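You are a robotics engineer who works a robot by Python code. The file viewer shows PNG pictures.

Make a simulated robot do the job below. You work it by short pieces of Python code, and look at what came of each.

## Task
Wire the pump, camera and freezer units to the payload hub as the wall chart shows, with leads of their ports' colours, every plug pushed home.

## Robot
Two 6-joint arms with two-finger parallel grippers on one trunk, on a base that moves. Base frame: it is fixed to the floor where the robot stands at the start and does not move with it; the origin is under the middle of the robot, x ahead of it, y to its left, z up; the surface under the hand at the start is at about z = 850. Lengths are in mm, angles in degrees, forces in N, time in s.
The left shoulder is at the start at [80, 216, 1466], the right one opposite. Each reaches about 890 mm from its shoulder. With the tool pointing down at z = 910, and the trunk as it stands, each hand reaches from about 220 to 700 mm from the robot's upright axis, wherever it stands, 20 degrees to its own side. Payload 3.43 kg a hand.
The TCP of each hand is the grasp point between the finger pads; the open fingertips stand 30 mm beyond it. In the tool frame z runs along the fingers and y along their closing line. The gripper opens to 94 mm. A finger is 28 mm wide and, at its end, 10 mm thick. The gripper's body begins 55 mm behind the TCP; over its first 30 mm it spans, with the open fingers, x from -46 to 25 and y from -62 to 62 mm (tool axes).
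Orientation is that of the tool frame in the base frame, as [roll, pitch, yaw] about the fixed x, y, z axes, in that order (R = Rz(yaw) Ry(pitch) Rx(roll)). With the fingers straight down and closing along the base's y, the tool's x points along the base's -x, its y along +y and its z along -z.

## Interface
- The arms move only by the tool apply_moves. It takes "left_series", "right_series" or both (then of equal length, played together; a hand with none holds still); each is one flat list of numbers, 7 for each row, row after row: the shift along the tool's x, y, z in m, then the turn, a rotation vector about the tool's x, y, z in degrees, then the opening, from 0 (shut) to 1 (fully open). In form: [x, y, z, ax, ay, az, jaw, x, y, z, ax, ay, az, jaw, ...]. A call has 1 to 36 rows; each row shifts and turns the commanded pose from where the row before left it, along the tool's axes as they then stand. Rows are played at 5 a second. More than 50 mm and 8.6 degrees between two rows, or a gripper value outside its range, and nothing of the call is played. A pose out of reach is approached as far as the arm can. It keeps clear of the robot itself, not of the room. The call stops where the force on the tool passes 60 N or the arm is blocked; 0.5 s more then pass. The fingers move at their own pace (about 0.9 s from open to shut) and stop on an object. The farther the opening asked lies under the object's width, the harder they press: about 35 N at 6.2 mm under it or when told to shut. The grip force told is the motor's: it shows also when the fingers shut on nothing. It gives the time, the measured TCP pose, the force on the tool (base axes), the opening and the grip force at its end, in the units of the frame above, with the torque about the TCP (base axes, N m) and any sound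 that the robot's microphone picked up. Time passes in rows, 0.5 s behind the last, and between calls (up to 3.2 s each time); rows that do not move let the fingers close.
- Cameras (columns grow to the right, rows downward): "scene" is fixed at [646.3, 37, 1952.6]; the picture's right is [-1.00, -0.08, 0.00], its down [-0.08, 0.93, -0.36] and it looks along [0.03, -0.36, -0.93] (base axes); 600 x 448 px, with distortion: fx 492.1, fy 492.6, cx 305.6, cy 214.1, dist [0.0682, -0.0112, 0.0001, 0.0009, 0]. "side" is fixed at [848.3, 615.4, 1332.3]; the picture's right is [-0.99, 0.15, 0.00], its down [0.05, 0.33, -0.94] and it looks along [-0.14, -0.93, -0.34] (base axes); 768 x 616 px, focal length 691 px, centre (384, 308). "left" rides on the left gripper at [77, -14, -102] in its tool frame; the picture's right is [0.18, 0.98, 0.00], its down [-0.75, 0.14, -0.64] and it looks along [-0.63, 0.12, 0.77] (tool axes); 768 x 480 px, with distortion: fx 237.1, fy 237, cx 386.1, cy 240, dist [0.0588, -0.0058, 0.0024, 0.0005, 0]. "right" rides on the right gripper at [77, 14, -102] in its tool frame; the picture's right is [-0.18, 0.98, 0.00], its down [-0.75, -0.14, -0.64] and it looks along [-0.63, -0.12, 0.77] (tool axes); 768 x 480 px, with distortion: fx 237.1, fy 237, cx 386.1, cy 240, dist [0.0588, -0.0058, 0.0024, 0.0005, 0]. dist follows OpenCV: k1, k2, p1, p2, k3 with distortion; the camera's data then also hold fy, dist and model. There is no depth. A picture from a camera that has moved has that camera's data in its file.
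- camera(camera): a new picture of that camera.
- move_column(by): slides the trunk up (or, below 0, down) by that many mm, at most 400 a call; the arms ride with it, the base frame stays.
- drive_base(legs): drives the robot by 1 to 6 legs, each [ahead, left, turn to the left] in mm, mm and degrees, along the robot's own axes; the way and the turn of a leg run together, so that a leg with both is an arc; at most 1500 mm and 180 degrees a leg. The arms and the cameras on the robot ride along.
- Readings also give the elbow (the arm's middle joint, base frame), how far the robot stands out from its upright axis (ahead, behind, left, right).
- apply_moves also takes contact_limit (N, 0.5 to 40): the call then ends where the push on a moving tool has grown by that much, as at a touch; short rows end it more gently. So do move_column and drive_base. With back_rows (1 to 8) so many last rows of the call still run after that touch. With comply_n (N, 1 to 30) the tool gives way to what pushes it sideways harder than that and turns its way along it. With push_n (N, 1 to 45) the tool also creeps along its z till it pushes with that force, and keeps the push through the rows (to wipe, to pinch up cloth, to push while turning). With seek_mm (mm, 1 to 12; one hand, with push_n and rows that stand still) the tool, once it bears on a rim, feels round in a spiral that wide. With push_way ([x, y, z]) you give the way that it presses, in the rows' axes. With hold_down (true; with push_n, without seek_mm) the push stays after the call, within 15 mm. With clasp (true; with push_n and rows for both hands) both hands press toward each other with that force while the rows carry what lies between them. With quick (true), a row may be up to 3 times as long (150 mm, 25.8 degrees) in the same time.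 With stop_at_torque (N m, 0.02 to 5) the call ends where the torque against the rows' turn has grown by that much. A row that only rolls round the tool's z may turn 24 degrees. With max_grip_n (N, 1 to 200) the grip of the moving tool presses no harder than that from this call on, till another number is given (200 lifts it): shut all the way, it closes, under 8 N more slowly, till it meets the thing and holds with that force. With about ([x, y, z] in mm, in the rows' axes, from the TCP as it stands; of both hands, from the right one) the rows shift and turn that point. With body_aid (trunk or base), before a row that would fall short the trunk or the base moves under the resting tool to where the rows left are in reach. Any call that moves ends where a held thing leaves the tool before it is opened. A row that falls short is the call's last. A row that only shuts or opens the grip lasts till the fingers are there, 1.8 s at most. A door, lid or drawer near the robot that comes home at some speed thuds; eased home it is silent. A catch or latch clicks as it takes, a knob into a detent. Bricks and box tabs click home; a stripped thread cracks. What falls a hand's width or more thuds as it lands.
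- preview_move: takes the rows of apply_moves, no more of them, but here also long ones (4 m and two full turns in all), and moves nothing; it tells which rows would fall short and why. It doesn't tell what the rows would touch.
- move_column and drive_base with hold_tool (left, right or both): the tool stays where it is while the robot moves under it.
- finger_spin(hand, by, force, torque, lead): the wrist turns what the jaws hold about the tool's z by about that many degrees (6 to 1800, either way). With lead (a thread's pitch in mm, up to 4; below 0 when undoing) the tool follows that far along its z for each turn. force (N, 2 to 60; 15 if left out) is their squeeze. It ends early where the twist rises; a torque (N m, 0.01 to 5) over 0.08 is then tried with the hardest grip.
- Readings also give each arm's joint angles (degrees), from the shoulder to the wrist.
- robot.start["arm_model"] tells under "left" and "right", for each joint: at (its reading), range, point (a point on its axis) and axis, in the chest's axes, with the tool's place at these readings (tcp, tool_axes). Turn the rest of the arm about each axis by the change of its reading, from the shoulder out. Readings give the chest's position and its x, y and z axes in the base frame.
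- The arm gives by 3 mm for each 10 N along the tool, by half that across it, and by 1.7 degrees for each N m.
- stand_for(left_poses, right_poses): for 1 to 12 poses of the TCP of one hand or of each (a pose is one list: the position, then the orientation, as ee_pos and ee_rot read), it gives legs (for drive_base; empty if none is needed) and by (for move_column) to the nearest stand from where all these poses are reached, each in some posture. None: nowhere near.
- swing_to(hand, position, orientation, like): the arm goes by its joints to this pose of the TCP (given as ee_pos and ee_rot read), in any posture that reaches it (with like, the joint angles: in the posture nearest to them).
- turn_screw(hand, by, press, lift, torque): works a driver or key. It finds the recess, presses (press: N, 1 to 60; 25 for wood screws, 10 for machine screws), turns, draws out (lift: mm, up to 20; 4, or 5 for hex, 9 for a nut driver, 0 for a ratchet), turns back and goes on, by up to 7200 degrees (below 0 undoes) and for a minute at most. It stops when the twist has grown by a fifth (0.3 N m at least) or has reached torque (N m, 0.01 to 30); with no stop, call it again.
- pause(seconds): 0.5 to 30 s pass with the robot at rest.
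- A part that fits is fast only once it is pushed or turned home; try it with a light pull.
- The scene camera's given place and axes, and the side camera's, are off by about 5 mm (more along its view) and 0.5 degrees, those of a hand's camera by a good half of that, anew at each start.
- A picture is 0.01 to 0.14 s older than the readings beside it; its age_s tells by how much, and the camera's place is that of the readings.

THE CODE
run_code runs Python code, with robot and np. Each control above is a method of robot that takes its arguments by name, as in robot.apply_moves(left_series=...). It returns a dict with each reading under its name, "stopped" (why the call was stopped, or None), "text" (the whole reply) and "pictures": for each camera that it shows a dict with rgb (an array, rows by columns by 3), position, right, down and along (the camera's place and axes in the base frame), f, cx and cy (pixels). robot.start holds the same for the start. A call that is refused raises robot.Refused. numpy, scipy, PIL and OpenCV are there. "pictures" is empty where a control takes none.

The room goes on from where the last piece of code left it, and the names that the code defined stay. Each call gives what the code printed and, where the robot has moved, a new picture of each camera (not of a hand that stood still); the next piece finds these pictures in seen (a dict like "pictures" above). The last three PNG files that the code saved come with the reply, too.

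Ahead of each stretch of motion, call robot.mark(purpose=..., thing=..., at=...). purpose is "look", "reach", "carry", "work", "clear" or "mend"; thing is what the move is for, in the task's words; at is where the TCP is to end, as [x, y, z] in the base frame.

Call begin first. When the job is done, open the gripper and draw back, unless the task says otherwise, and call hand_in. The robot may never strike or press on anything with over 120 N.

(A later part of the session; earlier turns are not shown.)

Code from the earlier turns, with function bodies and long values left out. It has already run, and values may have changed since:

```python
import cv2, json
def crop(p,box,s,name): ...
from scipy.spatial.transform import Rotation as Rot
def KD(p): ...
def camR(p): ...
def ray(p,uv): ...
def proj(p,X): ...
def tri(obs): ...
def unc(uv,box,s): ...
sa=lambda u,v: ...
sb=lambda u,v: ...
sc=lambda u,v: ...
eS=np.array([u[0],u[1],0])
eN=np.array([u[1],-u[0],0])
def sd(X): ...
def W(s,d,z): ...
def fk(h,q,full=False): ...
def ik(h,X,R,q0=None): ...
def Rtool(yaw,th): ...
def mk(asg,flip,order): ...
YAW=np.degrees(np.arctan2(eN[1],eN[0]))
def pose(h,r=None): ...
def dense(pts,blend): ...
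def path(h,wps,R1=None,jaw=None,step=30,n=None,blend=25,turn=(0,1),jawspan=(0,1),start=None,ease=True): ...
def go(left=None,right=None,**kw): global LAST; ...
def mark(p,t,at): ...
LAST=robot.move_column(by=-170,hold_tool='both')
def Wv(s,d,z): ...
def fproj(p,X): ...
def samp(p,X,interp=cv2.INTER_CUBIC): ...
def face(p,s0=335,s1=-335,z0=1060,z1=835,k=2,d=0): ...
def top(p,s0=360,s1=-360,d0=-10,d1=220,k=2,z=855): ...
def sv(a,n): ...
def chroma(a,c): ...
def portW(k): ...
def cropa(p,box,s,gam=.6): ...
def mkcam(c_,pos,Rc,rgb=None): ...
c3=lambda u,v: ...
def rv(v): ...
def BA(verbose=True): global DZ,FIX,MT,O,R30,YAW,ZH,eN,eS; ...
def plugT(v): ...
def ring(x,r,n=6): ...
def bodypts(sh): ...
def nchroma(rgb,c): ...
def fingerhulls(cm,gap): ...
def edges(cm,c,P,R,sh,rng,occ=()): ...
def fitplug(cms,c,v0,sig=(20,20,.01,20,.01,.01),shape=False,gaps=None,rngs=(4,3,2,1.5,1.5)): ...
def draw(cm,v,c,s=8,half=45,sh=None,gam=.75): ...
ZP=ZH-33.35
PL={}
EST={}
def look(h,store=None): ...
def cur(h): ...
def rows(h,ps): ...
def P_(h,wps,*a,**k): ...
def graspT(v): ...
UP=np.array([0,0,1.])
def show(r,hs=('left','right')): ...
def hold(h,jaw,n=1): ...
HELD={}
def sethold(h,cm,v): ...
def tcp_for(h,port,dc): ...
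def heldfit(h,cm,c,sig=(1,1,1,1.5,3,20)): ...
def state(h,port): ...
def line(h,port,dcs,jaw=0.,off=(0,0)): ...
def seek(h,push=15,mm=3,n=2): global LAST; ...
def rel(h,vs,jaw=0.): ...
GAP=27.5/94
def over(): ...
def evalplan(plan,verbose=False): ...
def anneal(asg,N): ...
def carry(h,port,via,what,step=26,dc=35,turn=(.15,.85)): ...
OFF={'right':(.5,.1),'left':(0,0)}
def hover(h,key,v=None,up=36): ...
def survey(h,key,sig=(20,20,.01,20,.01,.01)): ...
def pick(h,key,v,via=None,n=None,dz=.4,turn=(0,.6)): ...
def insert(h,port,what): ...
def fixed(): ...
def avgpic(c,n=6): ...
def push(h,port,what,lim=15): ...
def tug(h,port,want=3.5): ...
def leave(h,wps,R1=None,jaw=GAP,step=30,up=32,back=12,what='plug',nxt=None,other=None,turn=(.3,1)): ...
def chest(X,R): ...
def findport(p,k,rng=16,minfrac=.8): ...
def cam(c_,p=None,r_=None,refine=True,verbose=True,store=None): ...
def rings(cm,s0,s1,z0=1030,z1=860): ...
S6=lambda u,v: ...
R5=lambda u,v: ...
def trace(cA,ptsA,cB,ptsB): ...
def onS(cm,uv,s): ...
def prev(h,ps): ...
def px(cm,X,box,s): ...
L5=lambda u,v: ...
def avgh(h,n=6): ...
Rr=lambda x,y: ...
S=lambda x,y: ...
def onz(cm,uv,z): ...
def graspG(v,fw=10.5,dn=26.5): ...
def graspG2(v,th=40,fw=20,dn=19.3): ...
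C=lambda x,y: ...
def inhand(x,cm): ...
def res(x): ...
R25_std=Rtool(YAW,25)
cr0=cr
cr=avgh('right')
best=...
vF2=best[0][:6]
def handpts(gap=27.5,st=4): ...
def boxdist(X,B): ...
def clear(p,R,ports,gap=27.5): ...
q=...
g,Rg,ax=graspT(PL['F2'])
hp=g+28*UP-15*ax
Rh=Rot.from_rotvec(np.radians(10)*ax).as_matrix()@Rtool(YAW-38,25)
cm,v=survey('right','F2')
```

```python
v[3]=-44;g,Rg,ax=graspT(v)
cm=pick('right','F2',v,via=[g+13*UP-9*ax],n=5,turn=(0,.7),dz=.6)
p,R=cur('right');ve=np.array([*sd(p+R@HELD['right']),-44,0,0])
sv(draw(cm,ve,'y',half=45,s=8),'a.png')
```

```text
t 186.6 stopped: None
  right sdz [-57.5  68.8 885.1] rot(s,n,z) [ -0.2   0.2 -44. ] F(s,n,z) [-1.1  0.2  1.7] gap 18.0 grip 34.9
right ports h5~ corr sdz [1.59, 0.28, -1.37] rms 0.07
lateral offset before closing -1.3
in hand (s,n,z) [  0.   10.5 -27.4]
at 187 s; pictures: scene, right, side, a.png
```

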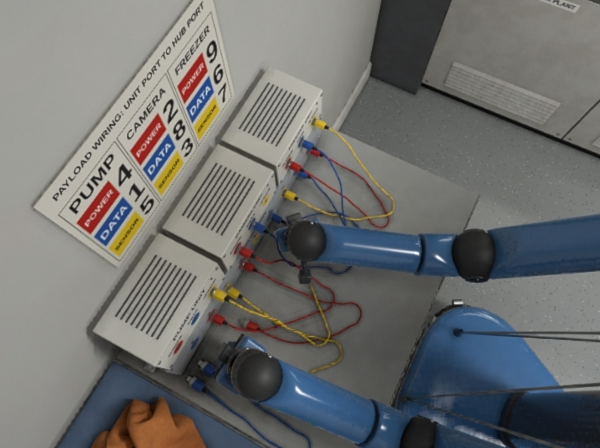

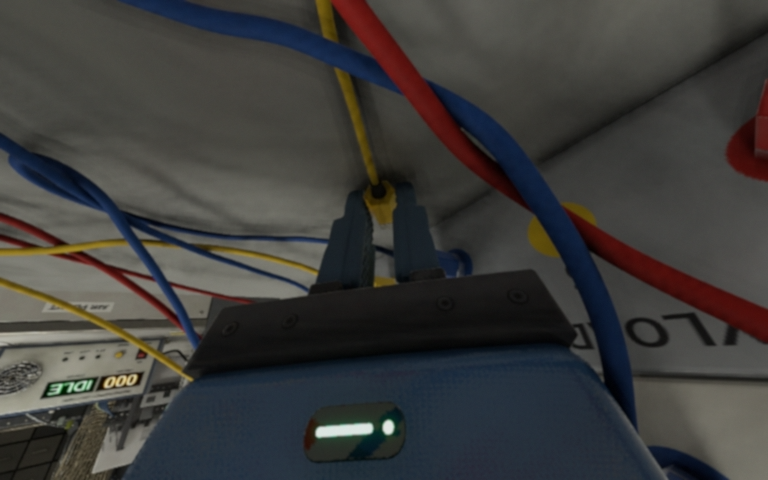

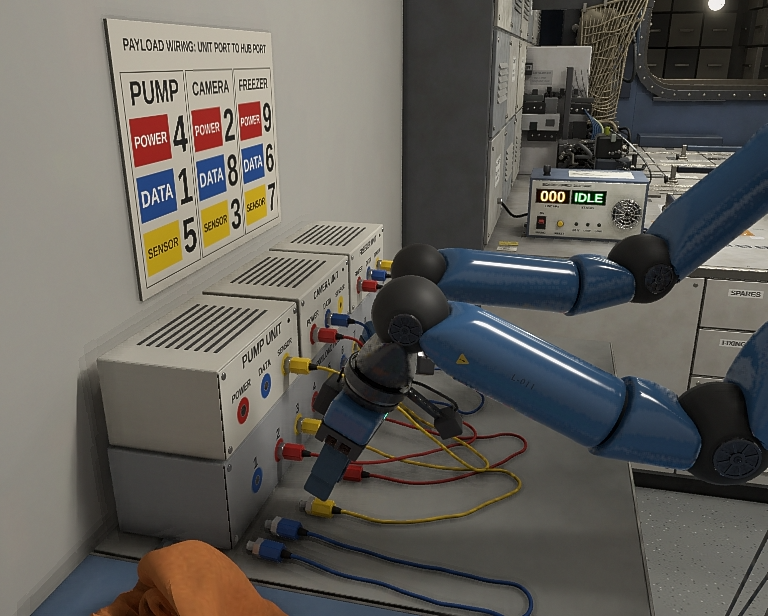

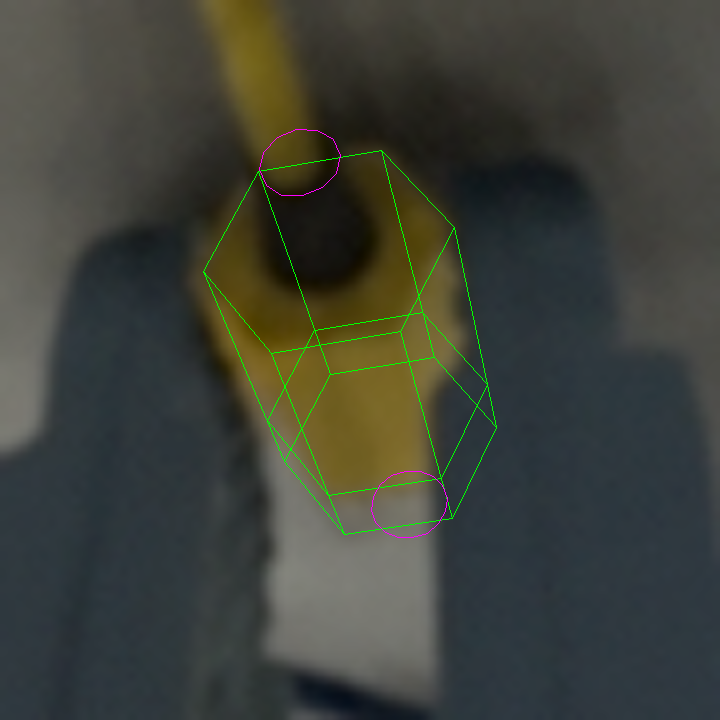

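```python
from scipy.interpolate import PchipInterpolator
HELD['right']=R25_std.T@(10.5*eN-26.9*UP-.4*eS)
def plugpose(k,h):
    Rk=Rtool(YAW+k[3],25);y=np.radians(YAW+k[3]);a_=np.array([np.cos(y),np.sin(y),0])
    Rk=Rot.from_rotvec(np.radians(k[4])*a_).as_matrix()@Rk
    return W(*k[:3])-Rk@HELD[h],Rk
p,R=cur('right');c0=sd(p+R@HELD['right'])
K=np.array([[*c0,-44,0],[-55,72,863,-38,8],[-38,76,870,-26,21],[-15,66,884,-10,35],[-2,48,889.7,-1,41],[0,35,889.7,0,41]])
it=PchipInterpolator([0,2.5,5,8,10.5,13],K);ps=[(*plugpose(it(t),'right'),0.) for t in range(1,14)]
for p,R,j in ps: print(sd(p),clear(p,R,['cD','h6','h4'],18),sd(p+R@np.array([77,14,-102])).round(0))
t=robot.preview_move(right_series=rows('right',ps))['text'];print(t)
if 'every row' in t:
    R25=ps[-1][1];OFF['right']=(0,0)
    mark('carry','yellow lead plug to hub 5',tcp_for('right','h5',18.7));go(right=ps)
    cr=avgh('right');EST['right']=(LAST['time'],cr['tcp'],cr['R']);cl=avgh('left');cs=avgpic('side',8)
    v0=np.array([*sd(cr['tcp']+cr['R']@HELD['right']),0,0,41]);print(v0)
    sv(np.hstack([draw(cr,v0,'y',half=45,s=8),draw(cl,v0,'y',half=45,s=8)]),'a.png')
```

```text
[-54.5  75.  886.1] {'cD': (np.float64(19.0), 0), 'h6': (np.float64(13.1), 2), 'h4': (np.float64(73.3), 0)} [ 30. 151. 947.]
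[-52.4  80.3 888.5] {'cD': (np.float64(27.8), 0), 'h6': (np.float64(17.2), 2), 'h4': (np.float64(81.2), 0)} [ 25. 162. 950.]
[-49.7  84.2 890.8] {'cD': (np.float64(35.3), 0), 'h6': (np.float64(21.0), 4), 'h4': (np.float64(90.0), 0)} [ 19. 174. 952.]
[-45.9  87.7 892.9] {'cD': (np.float64(42.1), 0), 'h6': (np.float64(25.7), 4), 'h4': (np.float64(87.1), 2)} [ 10. 186. 954.]
[-41.7  89.5 895.3] {'cD': (np.float64(46.1), 0), 'h6': (np.float64(30.1), 5), 'h4': (np.float64(83.3), 2)} [  0. 195. 956.]
[-37.3  88.3 898.8] {'cD': (np.float64(47.3), 0), 'h6': (np.float64(30.0), 5), 'h4': (np.float64(77.6), 4)} [-11. 199. 959.]
[-32.5  84.3 903. ] {'cD': (np.float64(45.9), 0), 'h6': (np.float64(28.2), 3), 'h4': (np.float64(69.3), 4)} [-22. 198. 962.]
[-28.   79.  906.3] {'cD': (np.float64(42.6), 0), 'h6': (np.float64(25.7), 3), 'h4': (np.float64(61.9), 4)} [-31. 194. 963.]
[-23.8  71.5 908.5] {'cD': (np.float64(36.8), 0), 'h6': (np.float64(23.8), 3), 'h4': (np.float64(54.5), 4)} [-39. 186. 964.]
[-20.2  62.5 910. ] {'cD': (np.float64(29.7), 0), 'h6': (np.float64(22.3), 3), 'h4': (np.float64(47.7), 4)} [-45. 176. 965.]
[-18.6  55.8 910.3] {'cD': (np.float64(24.4), 0), 'h6': (np.float64(19.8), 3), 'h4': (np.float64(43.9), 4)} [-46. 169. 965.]
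[-17.7  50.2 910.3] {'cD': (np.float64(20.6), 0), 'h6': (np.float64(18.2), 3), 'h4': (np.float64(41.2), 4)} [-46. 163. 965.]
[-17.3  45.5 910.3] {'cD': (np.float64(17.9), 0), 'h6': (np.float64(17.0), 3), 'h4': (np.float64(39.4), 4)} [-46. 158. 965.]
every row is in reach
t 189.6 stopped: None
  right sdz [-19.9  46.5 910.2] rot(s,n,z) [-0.  40.8 -0.6] F(s,n,z) [ 1.  -0.3 -0.3] gap 17.7 grip 34.6
right ports h1~ h3~ h4~ pP~ pD~ pS~ cP~ corr sdz [-0.86, 0.57, -1.01] rms 0.08
left ports h1~ h3~ h4~ h5 cP~ corr sdz [-0.18, 0.79, -1.01] rms 0.06
[ -3.5  36.5 888.5   0.    0.   41. ]
at 190 s; pictures: scene, right, side, a.png
```

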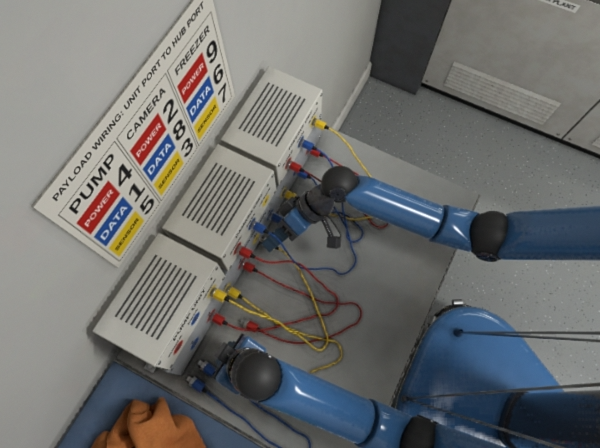

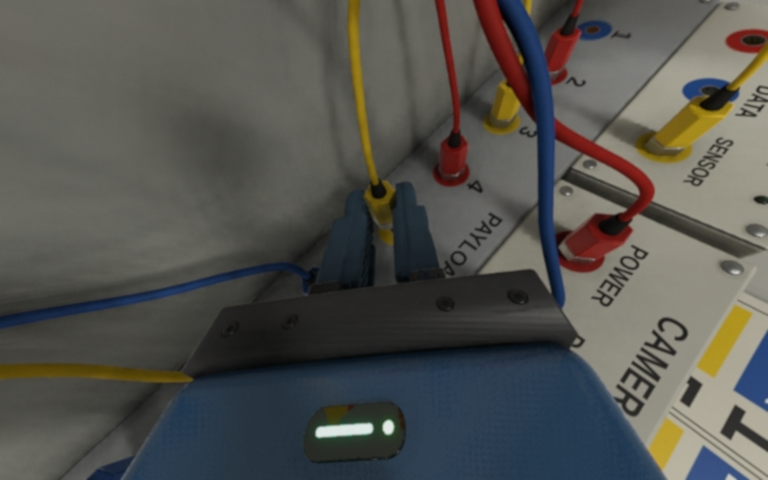

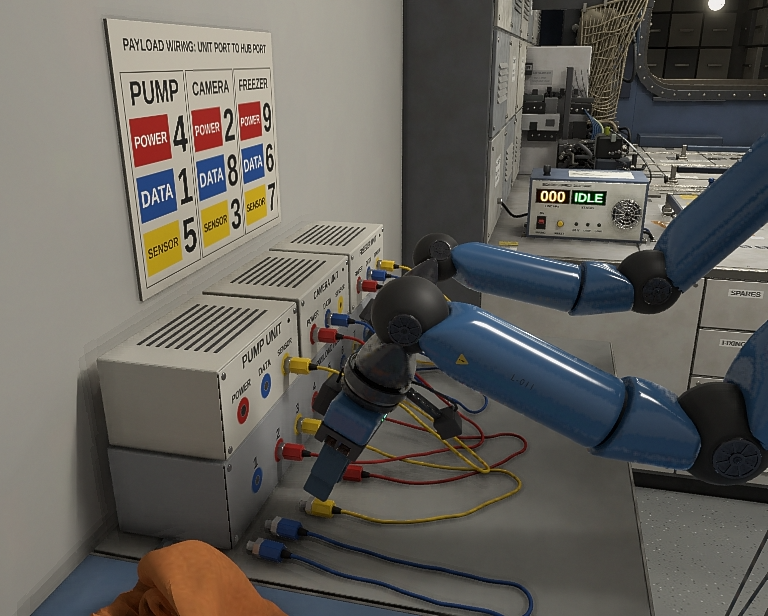

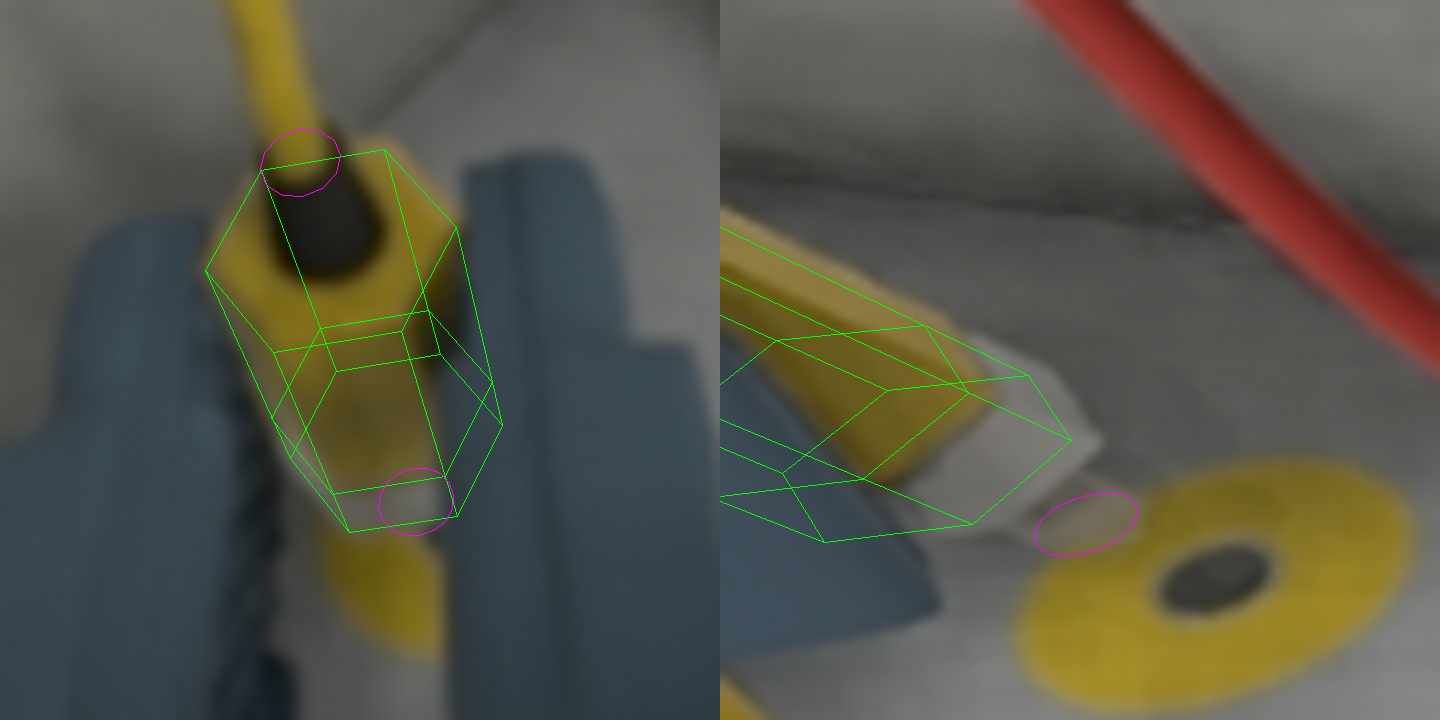

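```python
f=fitplug([cr,cl],'y',v0,sig=(1,2,1.5,1,2,5),gaps=[17.7,None],rngs=(4,3,2,1.5,1.5));print(v0,f);v=f[0][:6]
P,Rp=plugT(v);print('tip',sd(P+Rp[:,0]*28.75),'in hand (s,n,z)',np.array([eS,eN,UP])@(R25_std@(cr['R'].T@(P-cr['tcp']))))
e=Rot.from_matrix(cr['R']@R25.T).as_rotvec(degrees=True);print('rot err',e@eS,e@eN,e[2])
A=draw(cr,v,'y',half=45,s=8);B=draw(cl,v,'y',half=45,s=8)
sv(np.hstack([A,B]),'a.png')
a=cropa(cr,(360,90,660,290),4.5,.7).copy()
for k in ['h5','h4','h3','cP']:
    th=np.linspace(0,2*np.pi,60);X=portW(k)+14.05*(np.cos(th)[:,None]*eS+np.sin(th)[:,None]*UP)
    cv2.polylines(a,[((fproj(cr,X)-[360,90]+.5)*4.5-.5).round().astype(np.int32)],True,(0,255,0),1)
sv(a,'b.png')
```

```text
[ -3.5  36.5 888.5   0.    0.   41. ] (array([ -2.5,  35.8, 887.6,  -0.9,   2.5,  41.5,   9.3,  21.5]), 0.43200657556277355, 77)
tip [ -2.9   7.  888.9] in hand (s,n,z) [ -0.2  11.3 -28.3]
rot err 0.15117735793856946 -0.16154882254936215 -0.36144009305075026
at 190 s; pictures: a.png, b.png
```

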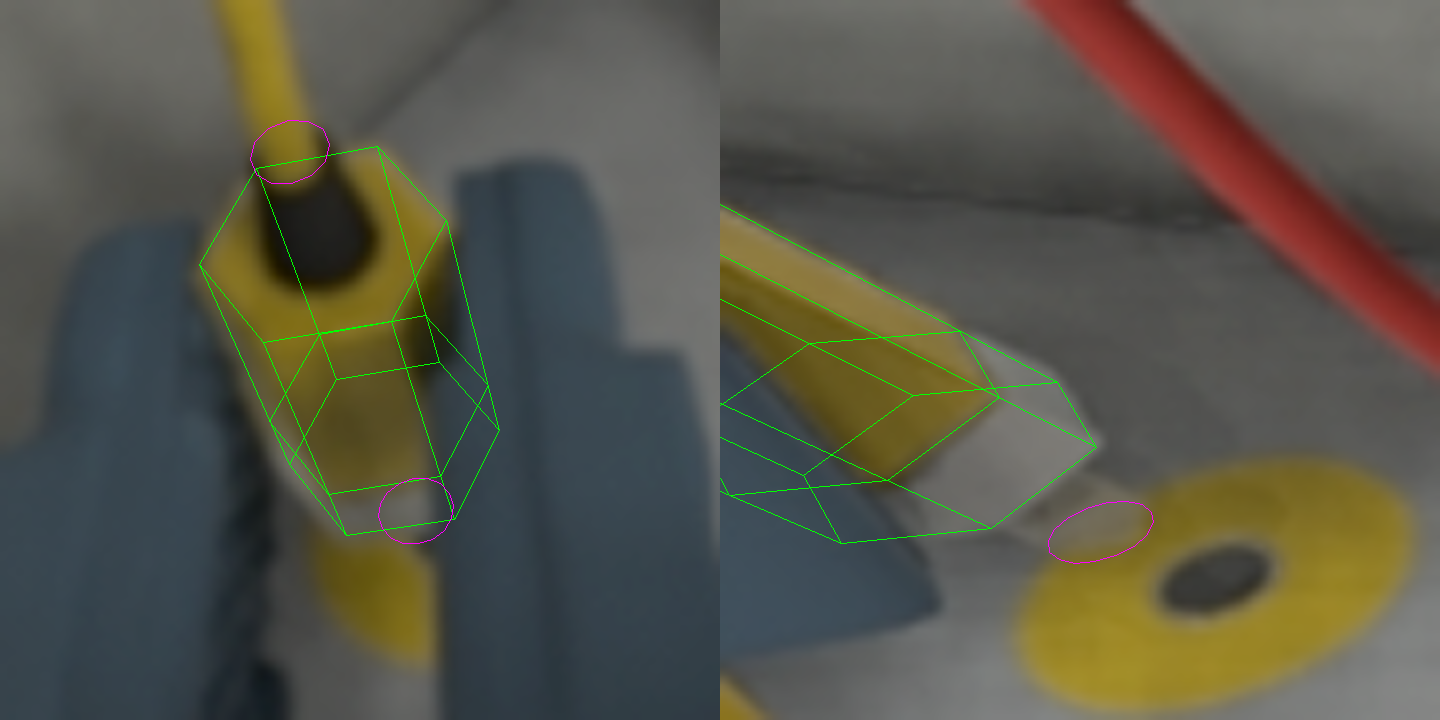

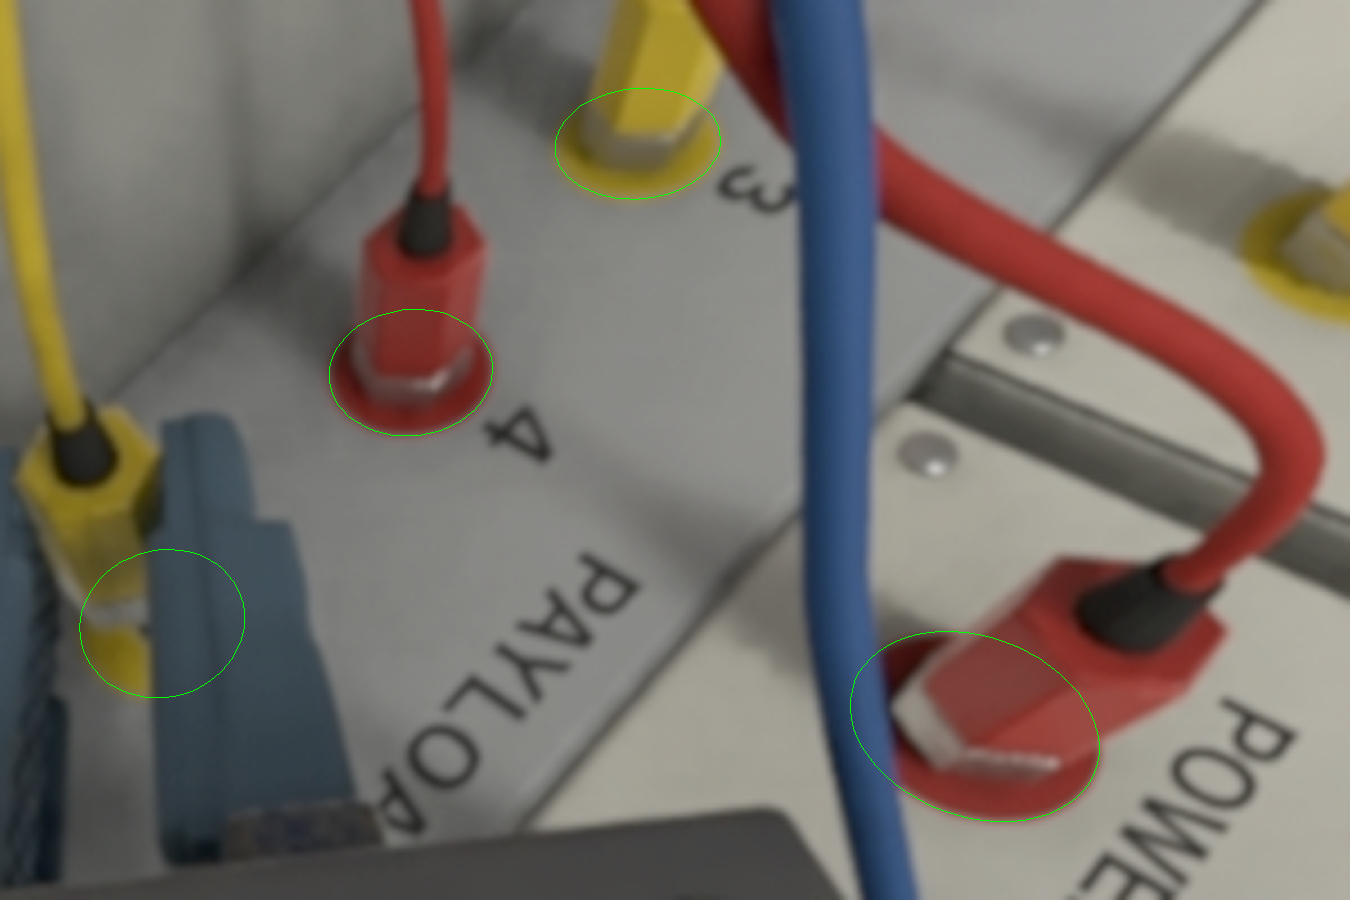

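```python
HELD['right']=cr['R'].T@(W(-3.0,36.1,888.4)-cr['tcp'])
ok=insert('right','h5','yellow lead plug into hub 5');print(ok)
cl=avgh('left');sv(cropa(cl,(0,150,300,300),4.5,.7),'b.png')
```

```text
t 192.0 stopped: stopped in row 9 (right hand): the force on the tool changed by as much as was asked; the commanded pose now lies on the row's line, as far along as the tool got
  right sdz [-16.7  27.  911.4] rot(s,n,z) [ 0.7 41.   0.4] F(s,n,z) [-1.4 -4.2 -0.1] gap 17.7 grip 35.3
   ['heard: snap', "stopped in row 9 (right hand): the force on the tool changed by as much as was asked; the commanded pose now lies on the row's line, as far along as the tool got"]
right ports h1~ h3~ h4~ pD~ pS~ corr sdz [-1.56, 1.98, -0.33] rms 0.11
plug centre rel. port (s,d,z) [-0.2 18.5  0.6]
t 192.8 stopped: None
  right sdz [-16.4  27.4 911.1] rot(s,n,z) [-0.  41.4 -0. ] F(s,n,z) [-1.2  2.8  0.6] gap 17.7 grip 34.7
right ports h1~ h3~ h4~ pD~ corr sdz [-1.32, 1.73, -0.92] rms 0.09
plug centre rel. port (s,d,z) [ 0.3 18.2 -0.1]
pull 2.8 N, moved 0.1 mm HOLDS
True
left ports h1~ h3~ h4~ h5~ cP~ corr sdz [0.45, 1.55, -0.82] rms 0.06
at 193 s; pictures: scene, right, side, a.png, b.png
```

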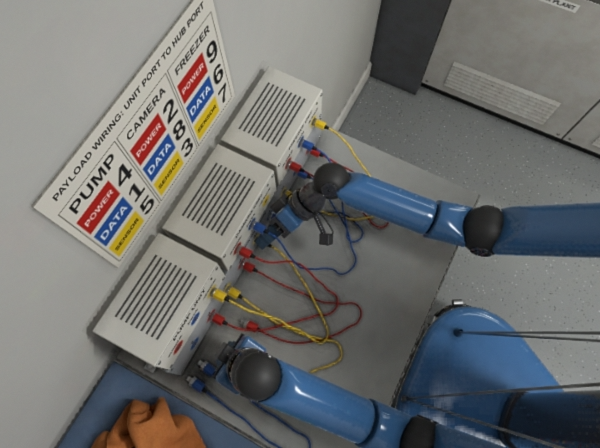

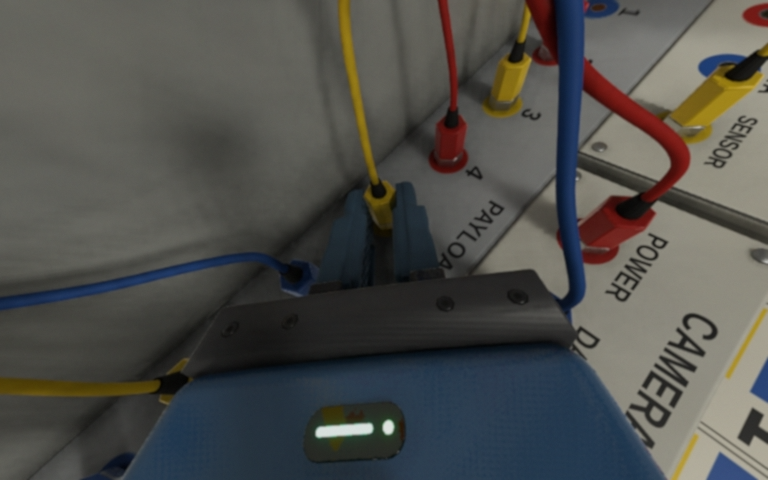

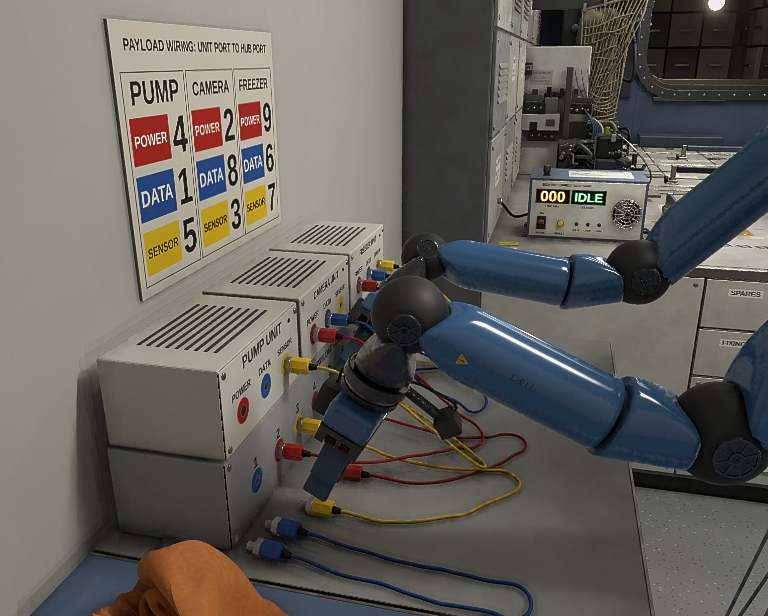

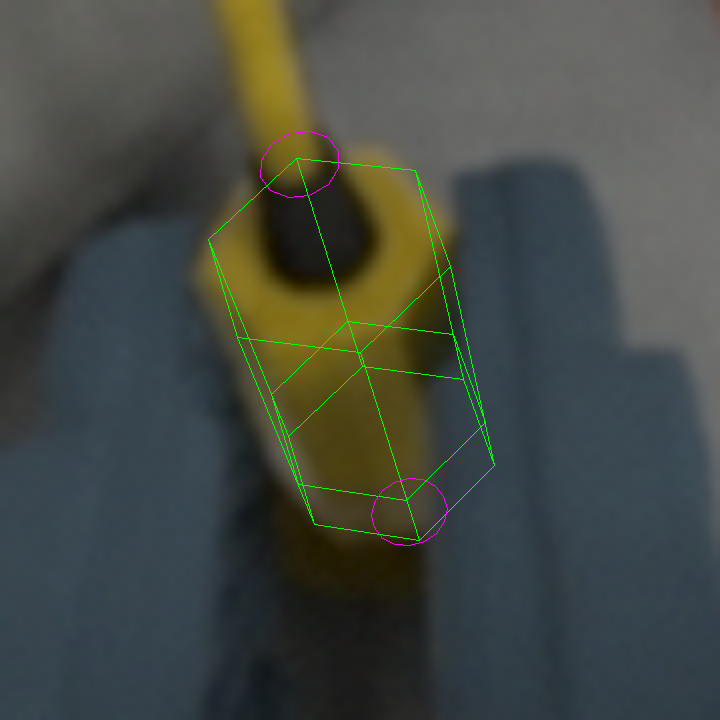

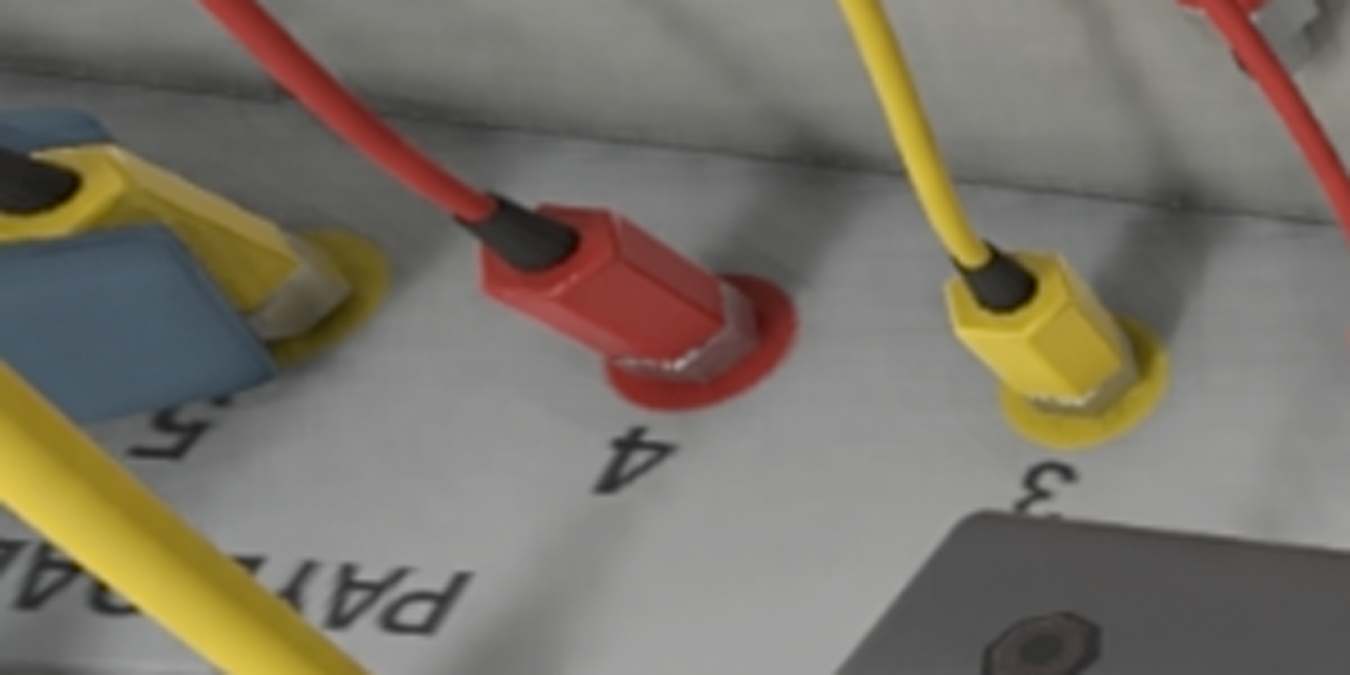

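```python
R25=R25_std.copy();OFF['right']=(.35,.05)
cl=avgh('left');EST['left']=(LAST['time'],cl['tcp'],cl['R']);cs=avgpic('side',10)
f=fitplug([cl,cs],'y',[246.7,72.1,ZP+.5,-5.2,0,20],sig=(10,10,.7,20,1.5,30),gaps=[28,None]);print(f);vB=f[0][:6]
sv(np.hstack([draw(cl,vB,'y',half=40,s=9),draw(cs,vB,'y',half=30,s=12)]),'a.png')
cr=look('right');p,R=cur('right');Rend=Rtool(YAW,32)
psR=P_('right',[p-30*R[:,2]-8*eN,W(-62,80,982),W(-125,100,1035),W(-270,120,1045)],Rend,GAP,step=30,turn=(.12,.7))
for p_,R_,j in psR: print(sd(p_),clear(p_,R_,['cD','h6','h5','fP']))
prev('right',psR);sv(over(),'b.png')
```

```text
left ports h1~ h3~ h4~ h5~ cP~ corr sdz [0.45, 1.55, -0.83] rms 0.06
(array([247.1,  72.7, 856.1,  -4.7,   1.3,   2. ,   9.3,  21.5]), 0.4541025051850428, 128)
right ports h3~ h4~ pD~ corr sdz [-1.32, 1.72, -0.89] rms 0.11
[-25.1  37.6 918.6] {'cD': (np.float64(22.3), 0), 'h6': (np.float64(11.0), 3), 'h5': (np.float64(5.9), 5), 'fP': (np.float64(27.9), 6)}
[-34.3  48.2 930.5] {'cD': (np.float64(27.2), 2), 'h6': (np.float64(12.0), 3), 'h5': (np.float64(18.7), 5), 'fP': (np.float64(31.0), 6)}
[-44.   59.3 946.9] {'cD': (np.float64(25.0), 2), 'h6': (np.float64(20.8), 5), 'h5': (np.float64(39.2), 5), 'fP': (np.float64(38.5), 0)}
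[-54.2  70.8 966.4] {'cD': (np.float64(25.6), 2), 'h6': (np.float64(38.7), 5), 'h5': (np.float64(62.6), 4), 'fP': (np.float64(43.8), 0)}
[-68.9  81.2 986.5] {'cD': (np.float64(36.9), 4), 'h6': (np.float64(63.4), 5), 'h5': (np.float64(87.6), 4), 'fP': (np.float64(54.8), 0)}
[ -89.2   88.6 1004.9] {'cD': (np.float64(58.4), 4), 'h6': (np.float64(89.9), 5), 'h5': (np.float64(111.7), 4), 'fP': (np.float64(50.6), 3)}
[-111.1   95.5 1023. ] {'cD': (np.float64(84.5), 4), 'h6': (np.float64(114.3), 4), 'h5': (np.float64(137.6), 4), 'fP': (np.float64(38.9), 5)}
[-136.9  101.4 1034.8] {'cD': (np.float64(113.5), 4), 'h6': (np.float64(131.1), 4), 'h5': (np.float64(162.8), 4), 'fP': (np.float64(37.5), 5)}
[-164.8  105.5 1037.7] {'cD': (np.float64(142.3), 4), 'h6': (np.float64(145.4), 4), 'h5': (np.float64(185.4), 4), 'fP': (np.float64(45.7), 4)}
[-191.5  109.2 1039.6] {'cD': (np.float64(169.0), 2), 'h6': (np.float64(162.9), 4), 'h5': (np.float64(208.0), 4), 'fP': (np.float64(49.1), 4)}
[-216.1  112.6 1041.3] {'cD': (np.float64(193.0), 2), 'h6': (np.float64(181.0), 4), 'h5': (np.float64(229.4), 4), 'fP': (np.float64(60.9), 4)}
[-237.9  115.6 1042.8] {'cD': (np.float64(214.5), 2), 'h6': (np.float64(198.1), 4), 'h5': (np.float64(248.8), 4), 'fP': (np.float64(76.5), 4)}
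[-256.1  118.1 1044. ] {'cD': (np.float64(232.5), 2), 'h6': (np.float64(213.1), 4), 'h5': (np.float64(265.4), 4), 'fP': (np.float64(91.4), 4)}
[-270.  120. 1045.] {'cD': (np.float64(246.3), 2), 'h6': (np.float64(225.0), 4), 'h5': (np.float64(278.2), 4), 'fP': (np.float64(103.5), 4)}
every row is in reach
at 193 s; pictures: scene, side, a.png, b.png
```

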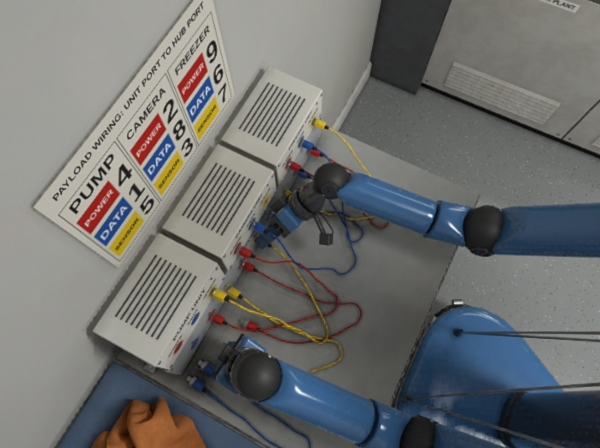

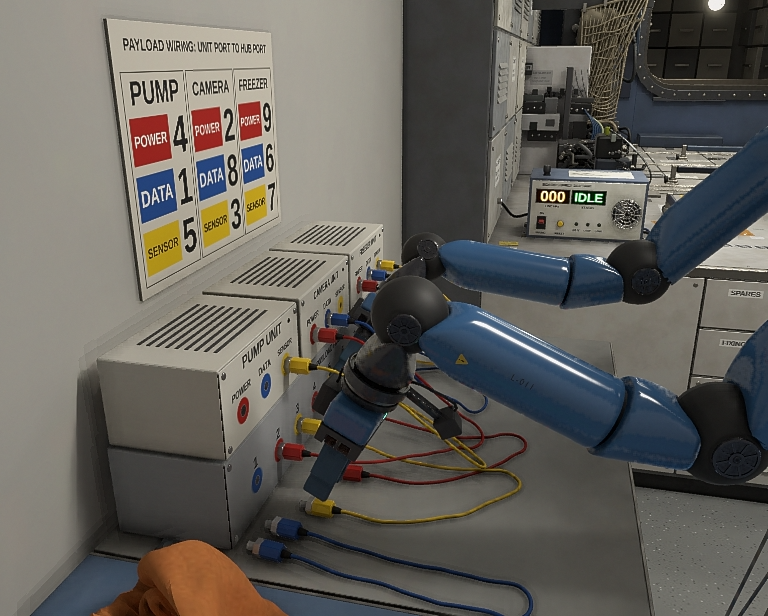

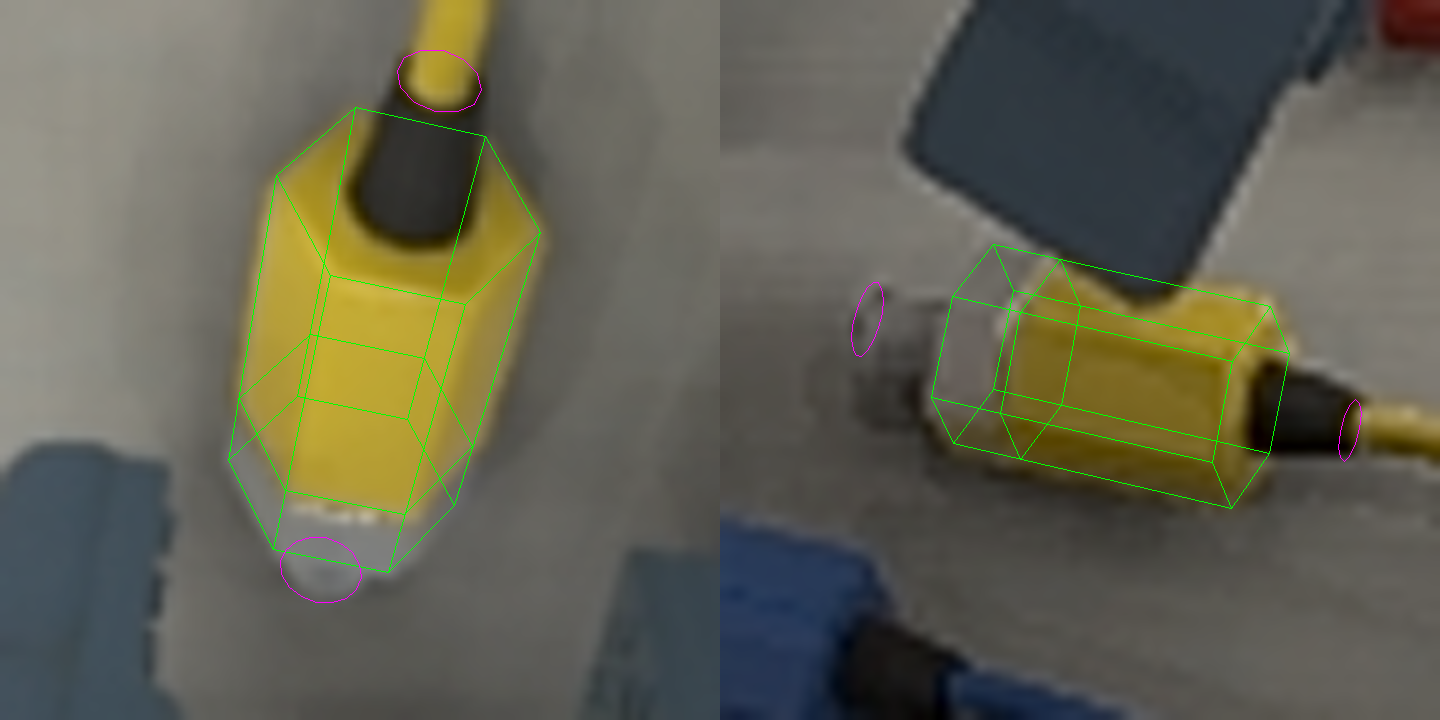

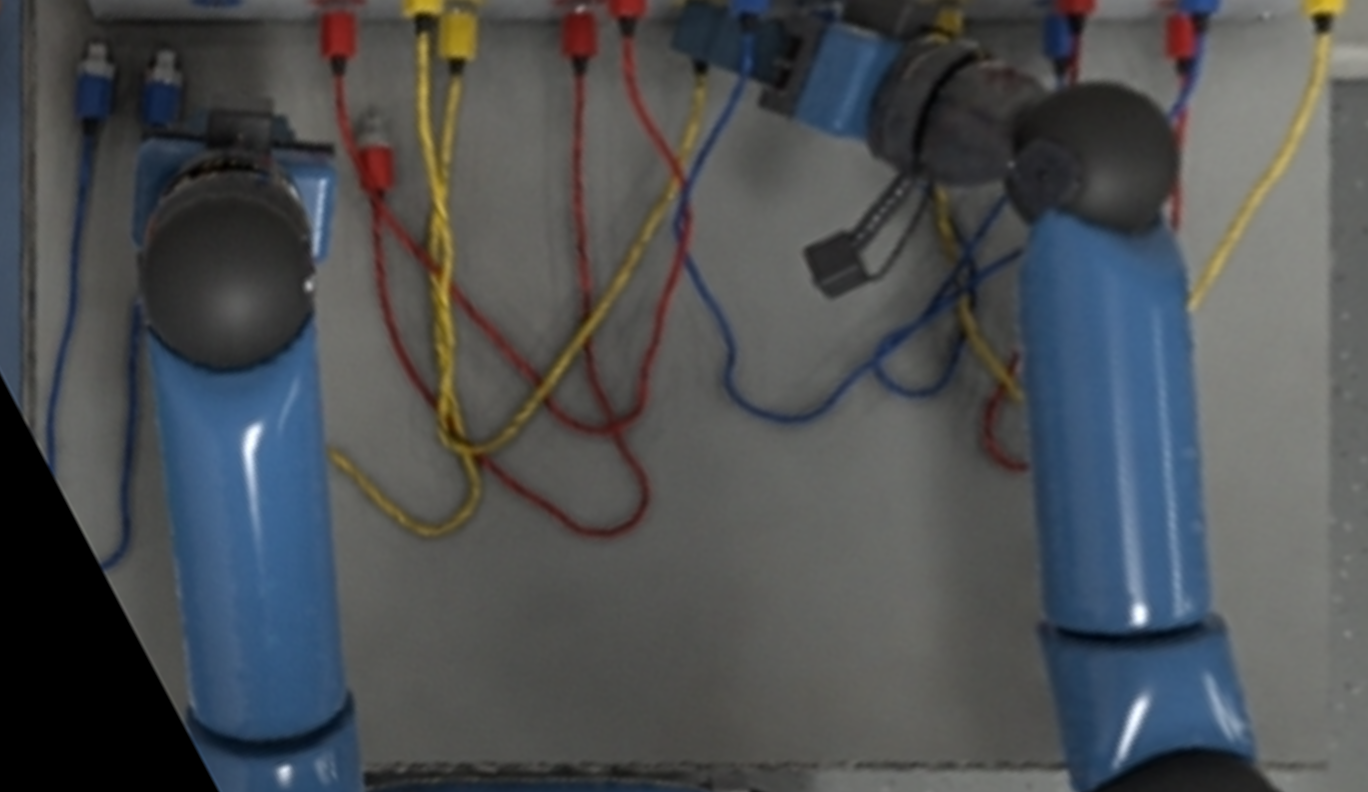

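```python
p,R=cur('right');mark('clear','yellow lead plug in hub 5',W(-270,120,1045))
go(right=[(p+1.2*eN,R,GAP)])
p,R=cur('right')
go(right=P_('right',[p-30*R[:,2]-8*eN,W(-62,80,982),W(-125,100,1035),W(-270,120,1045)],Rend,GAP,step=30,turn=(.12,.7)))
PL['B1']=np.array([247.1,72.7,ZP,-4.7,0,0]);cm,v=survey('left','B1')
g,Rg,ax=graspT(v);mark('reach','yellow lead plug for camera sensor',g)
cm=pick('left','B1',v)
p,R=cur('left');ve=np.array([*sd(p+R@HELD['left']),v[3],0,0]);sv(draw(cm,ve,'y',half=45,s=8),'a.png')
```

```text
t 193.8 stopped: None
  right sdz [-17.1  28.7 909. ] rot(s,n,z) [ 0.1 41.2  0.3] F(s,n,z) [-0.4  0.2 -0.5] gap 27.8 grip 0.1
t 197.0 stopped: None
  right sdz [-268.3  120.1 1046.2] rot(s,n,z) [-7.  0.  0.] F(s,n,z) [0.7 0.3 0. ] gap 27.8 grip 0.1
left ports h1~ h3~ h4~ h5~ cP~ corr sdz [0.32, 1.53, -0.78] rms 0.06
B1 was [247.1  72.7 856.3  -4.7] now [247.   72.7 856.3  -4.2] 0.43 80
t 198.6 stopped: None
  left sdz [248.2  81.5 884.5] rot(s,n,z) [ 0.1  0.2 -4.1] F(s,n,z) [-0.4  0.9  0.3] gap 18.2 grip 35.1
left ports h4~ h5~ corr sdz [-0.69, 1.06, -1.32] rms 0.03
lateral offset before closing 0.1
in hand (s,n,z) [  0.   10.  -26.8]
at 199 s; pictures: scene, right, left, side, b.png, a.png
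```

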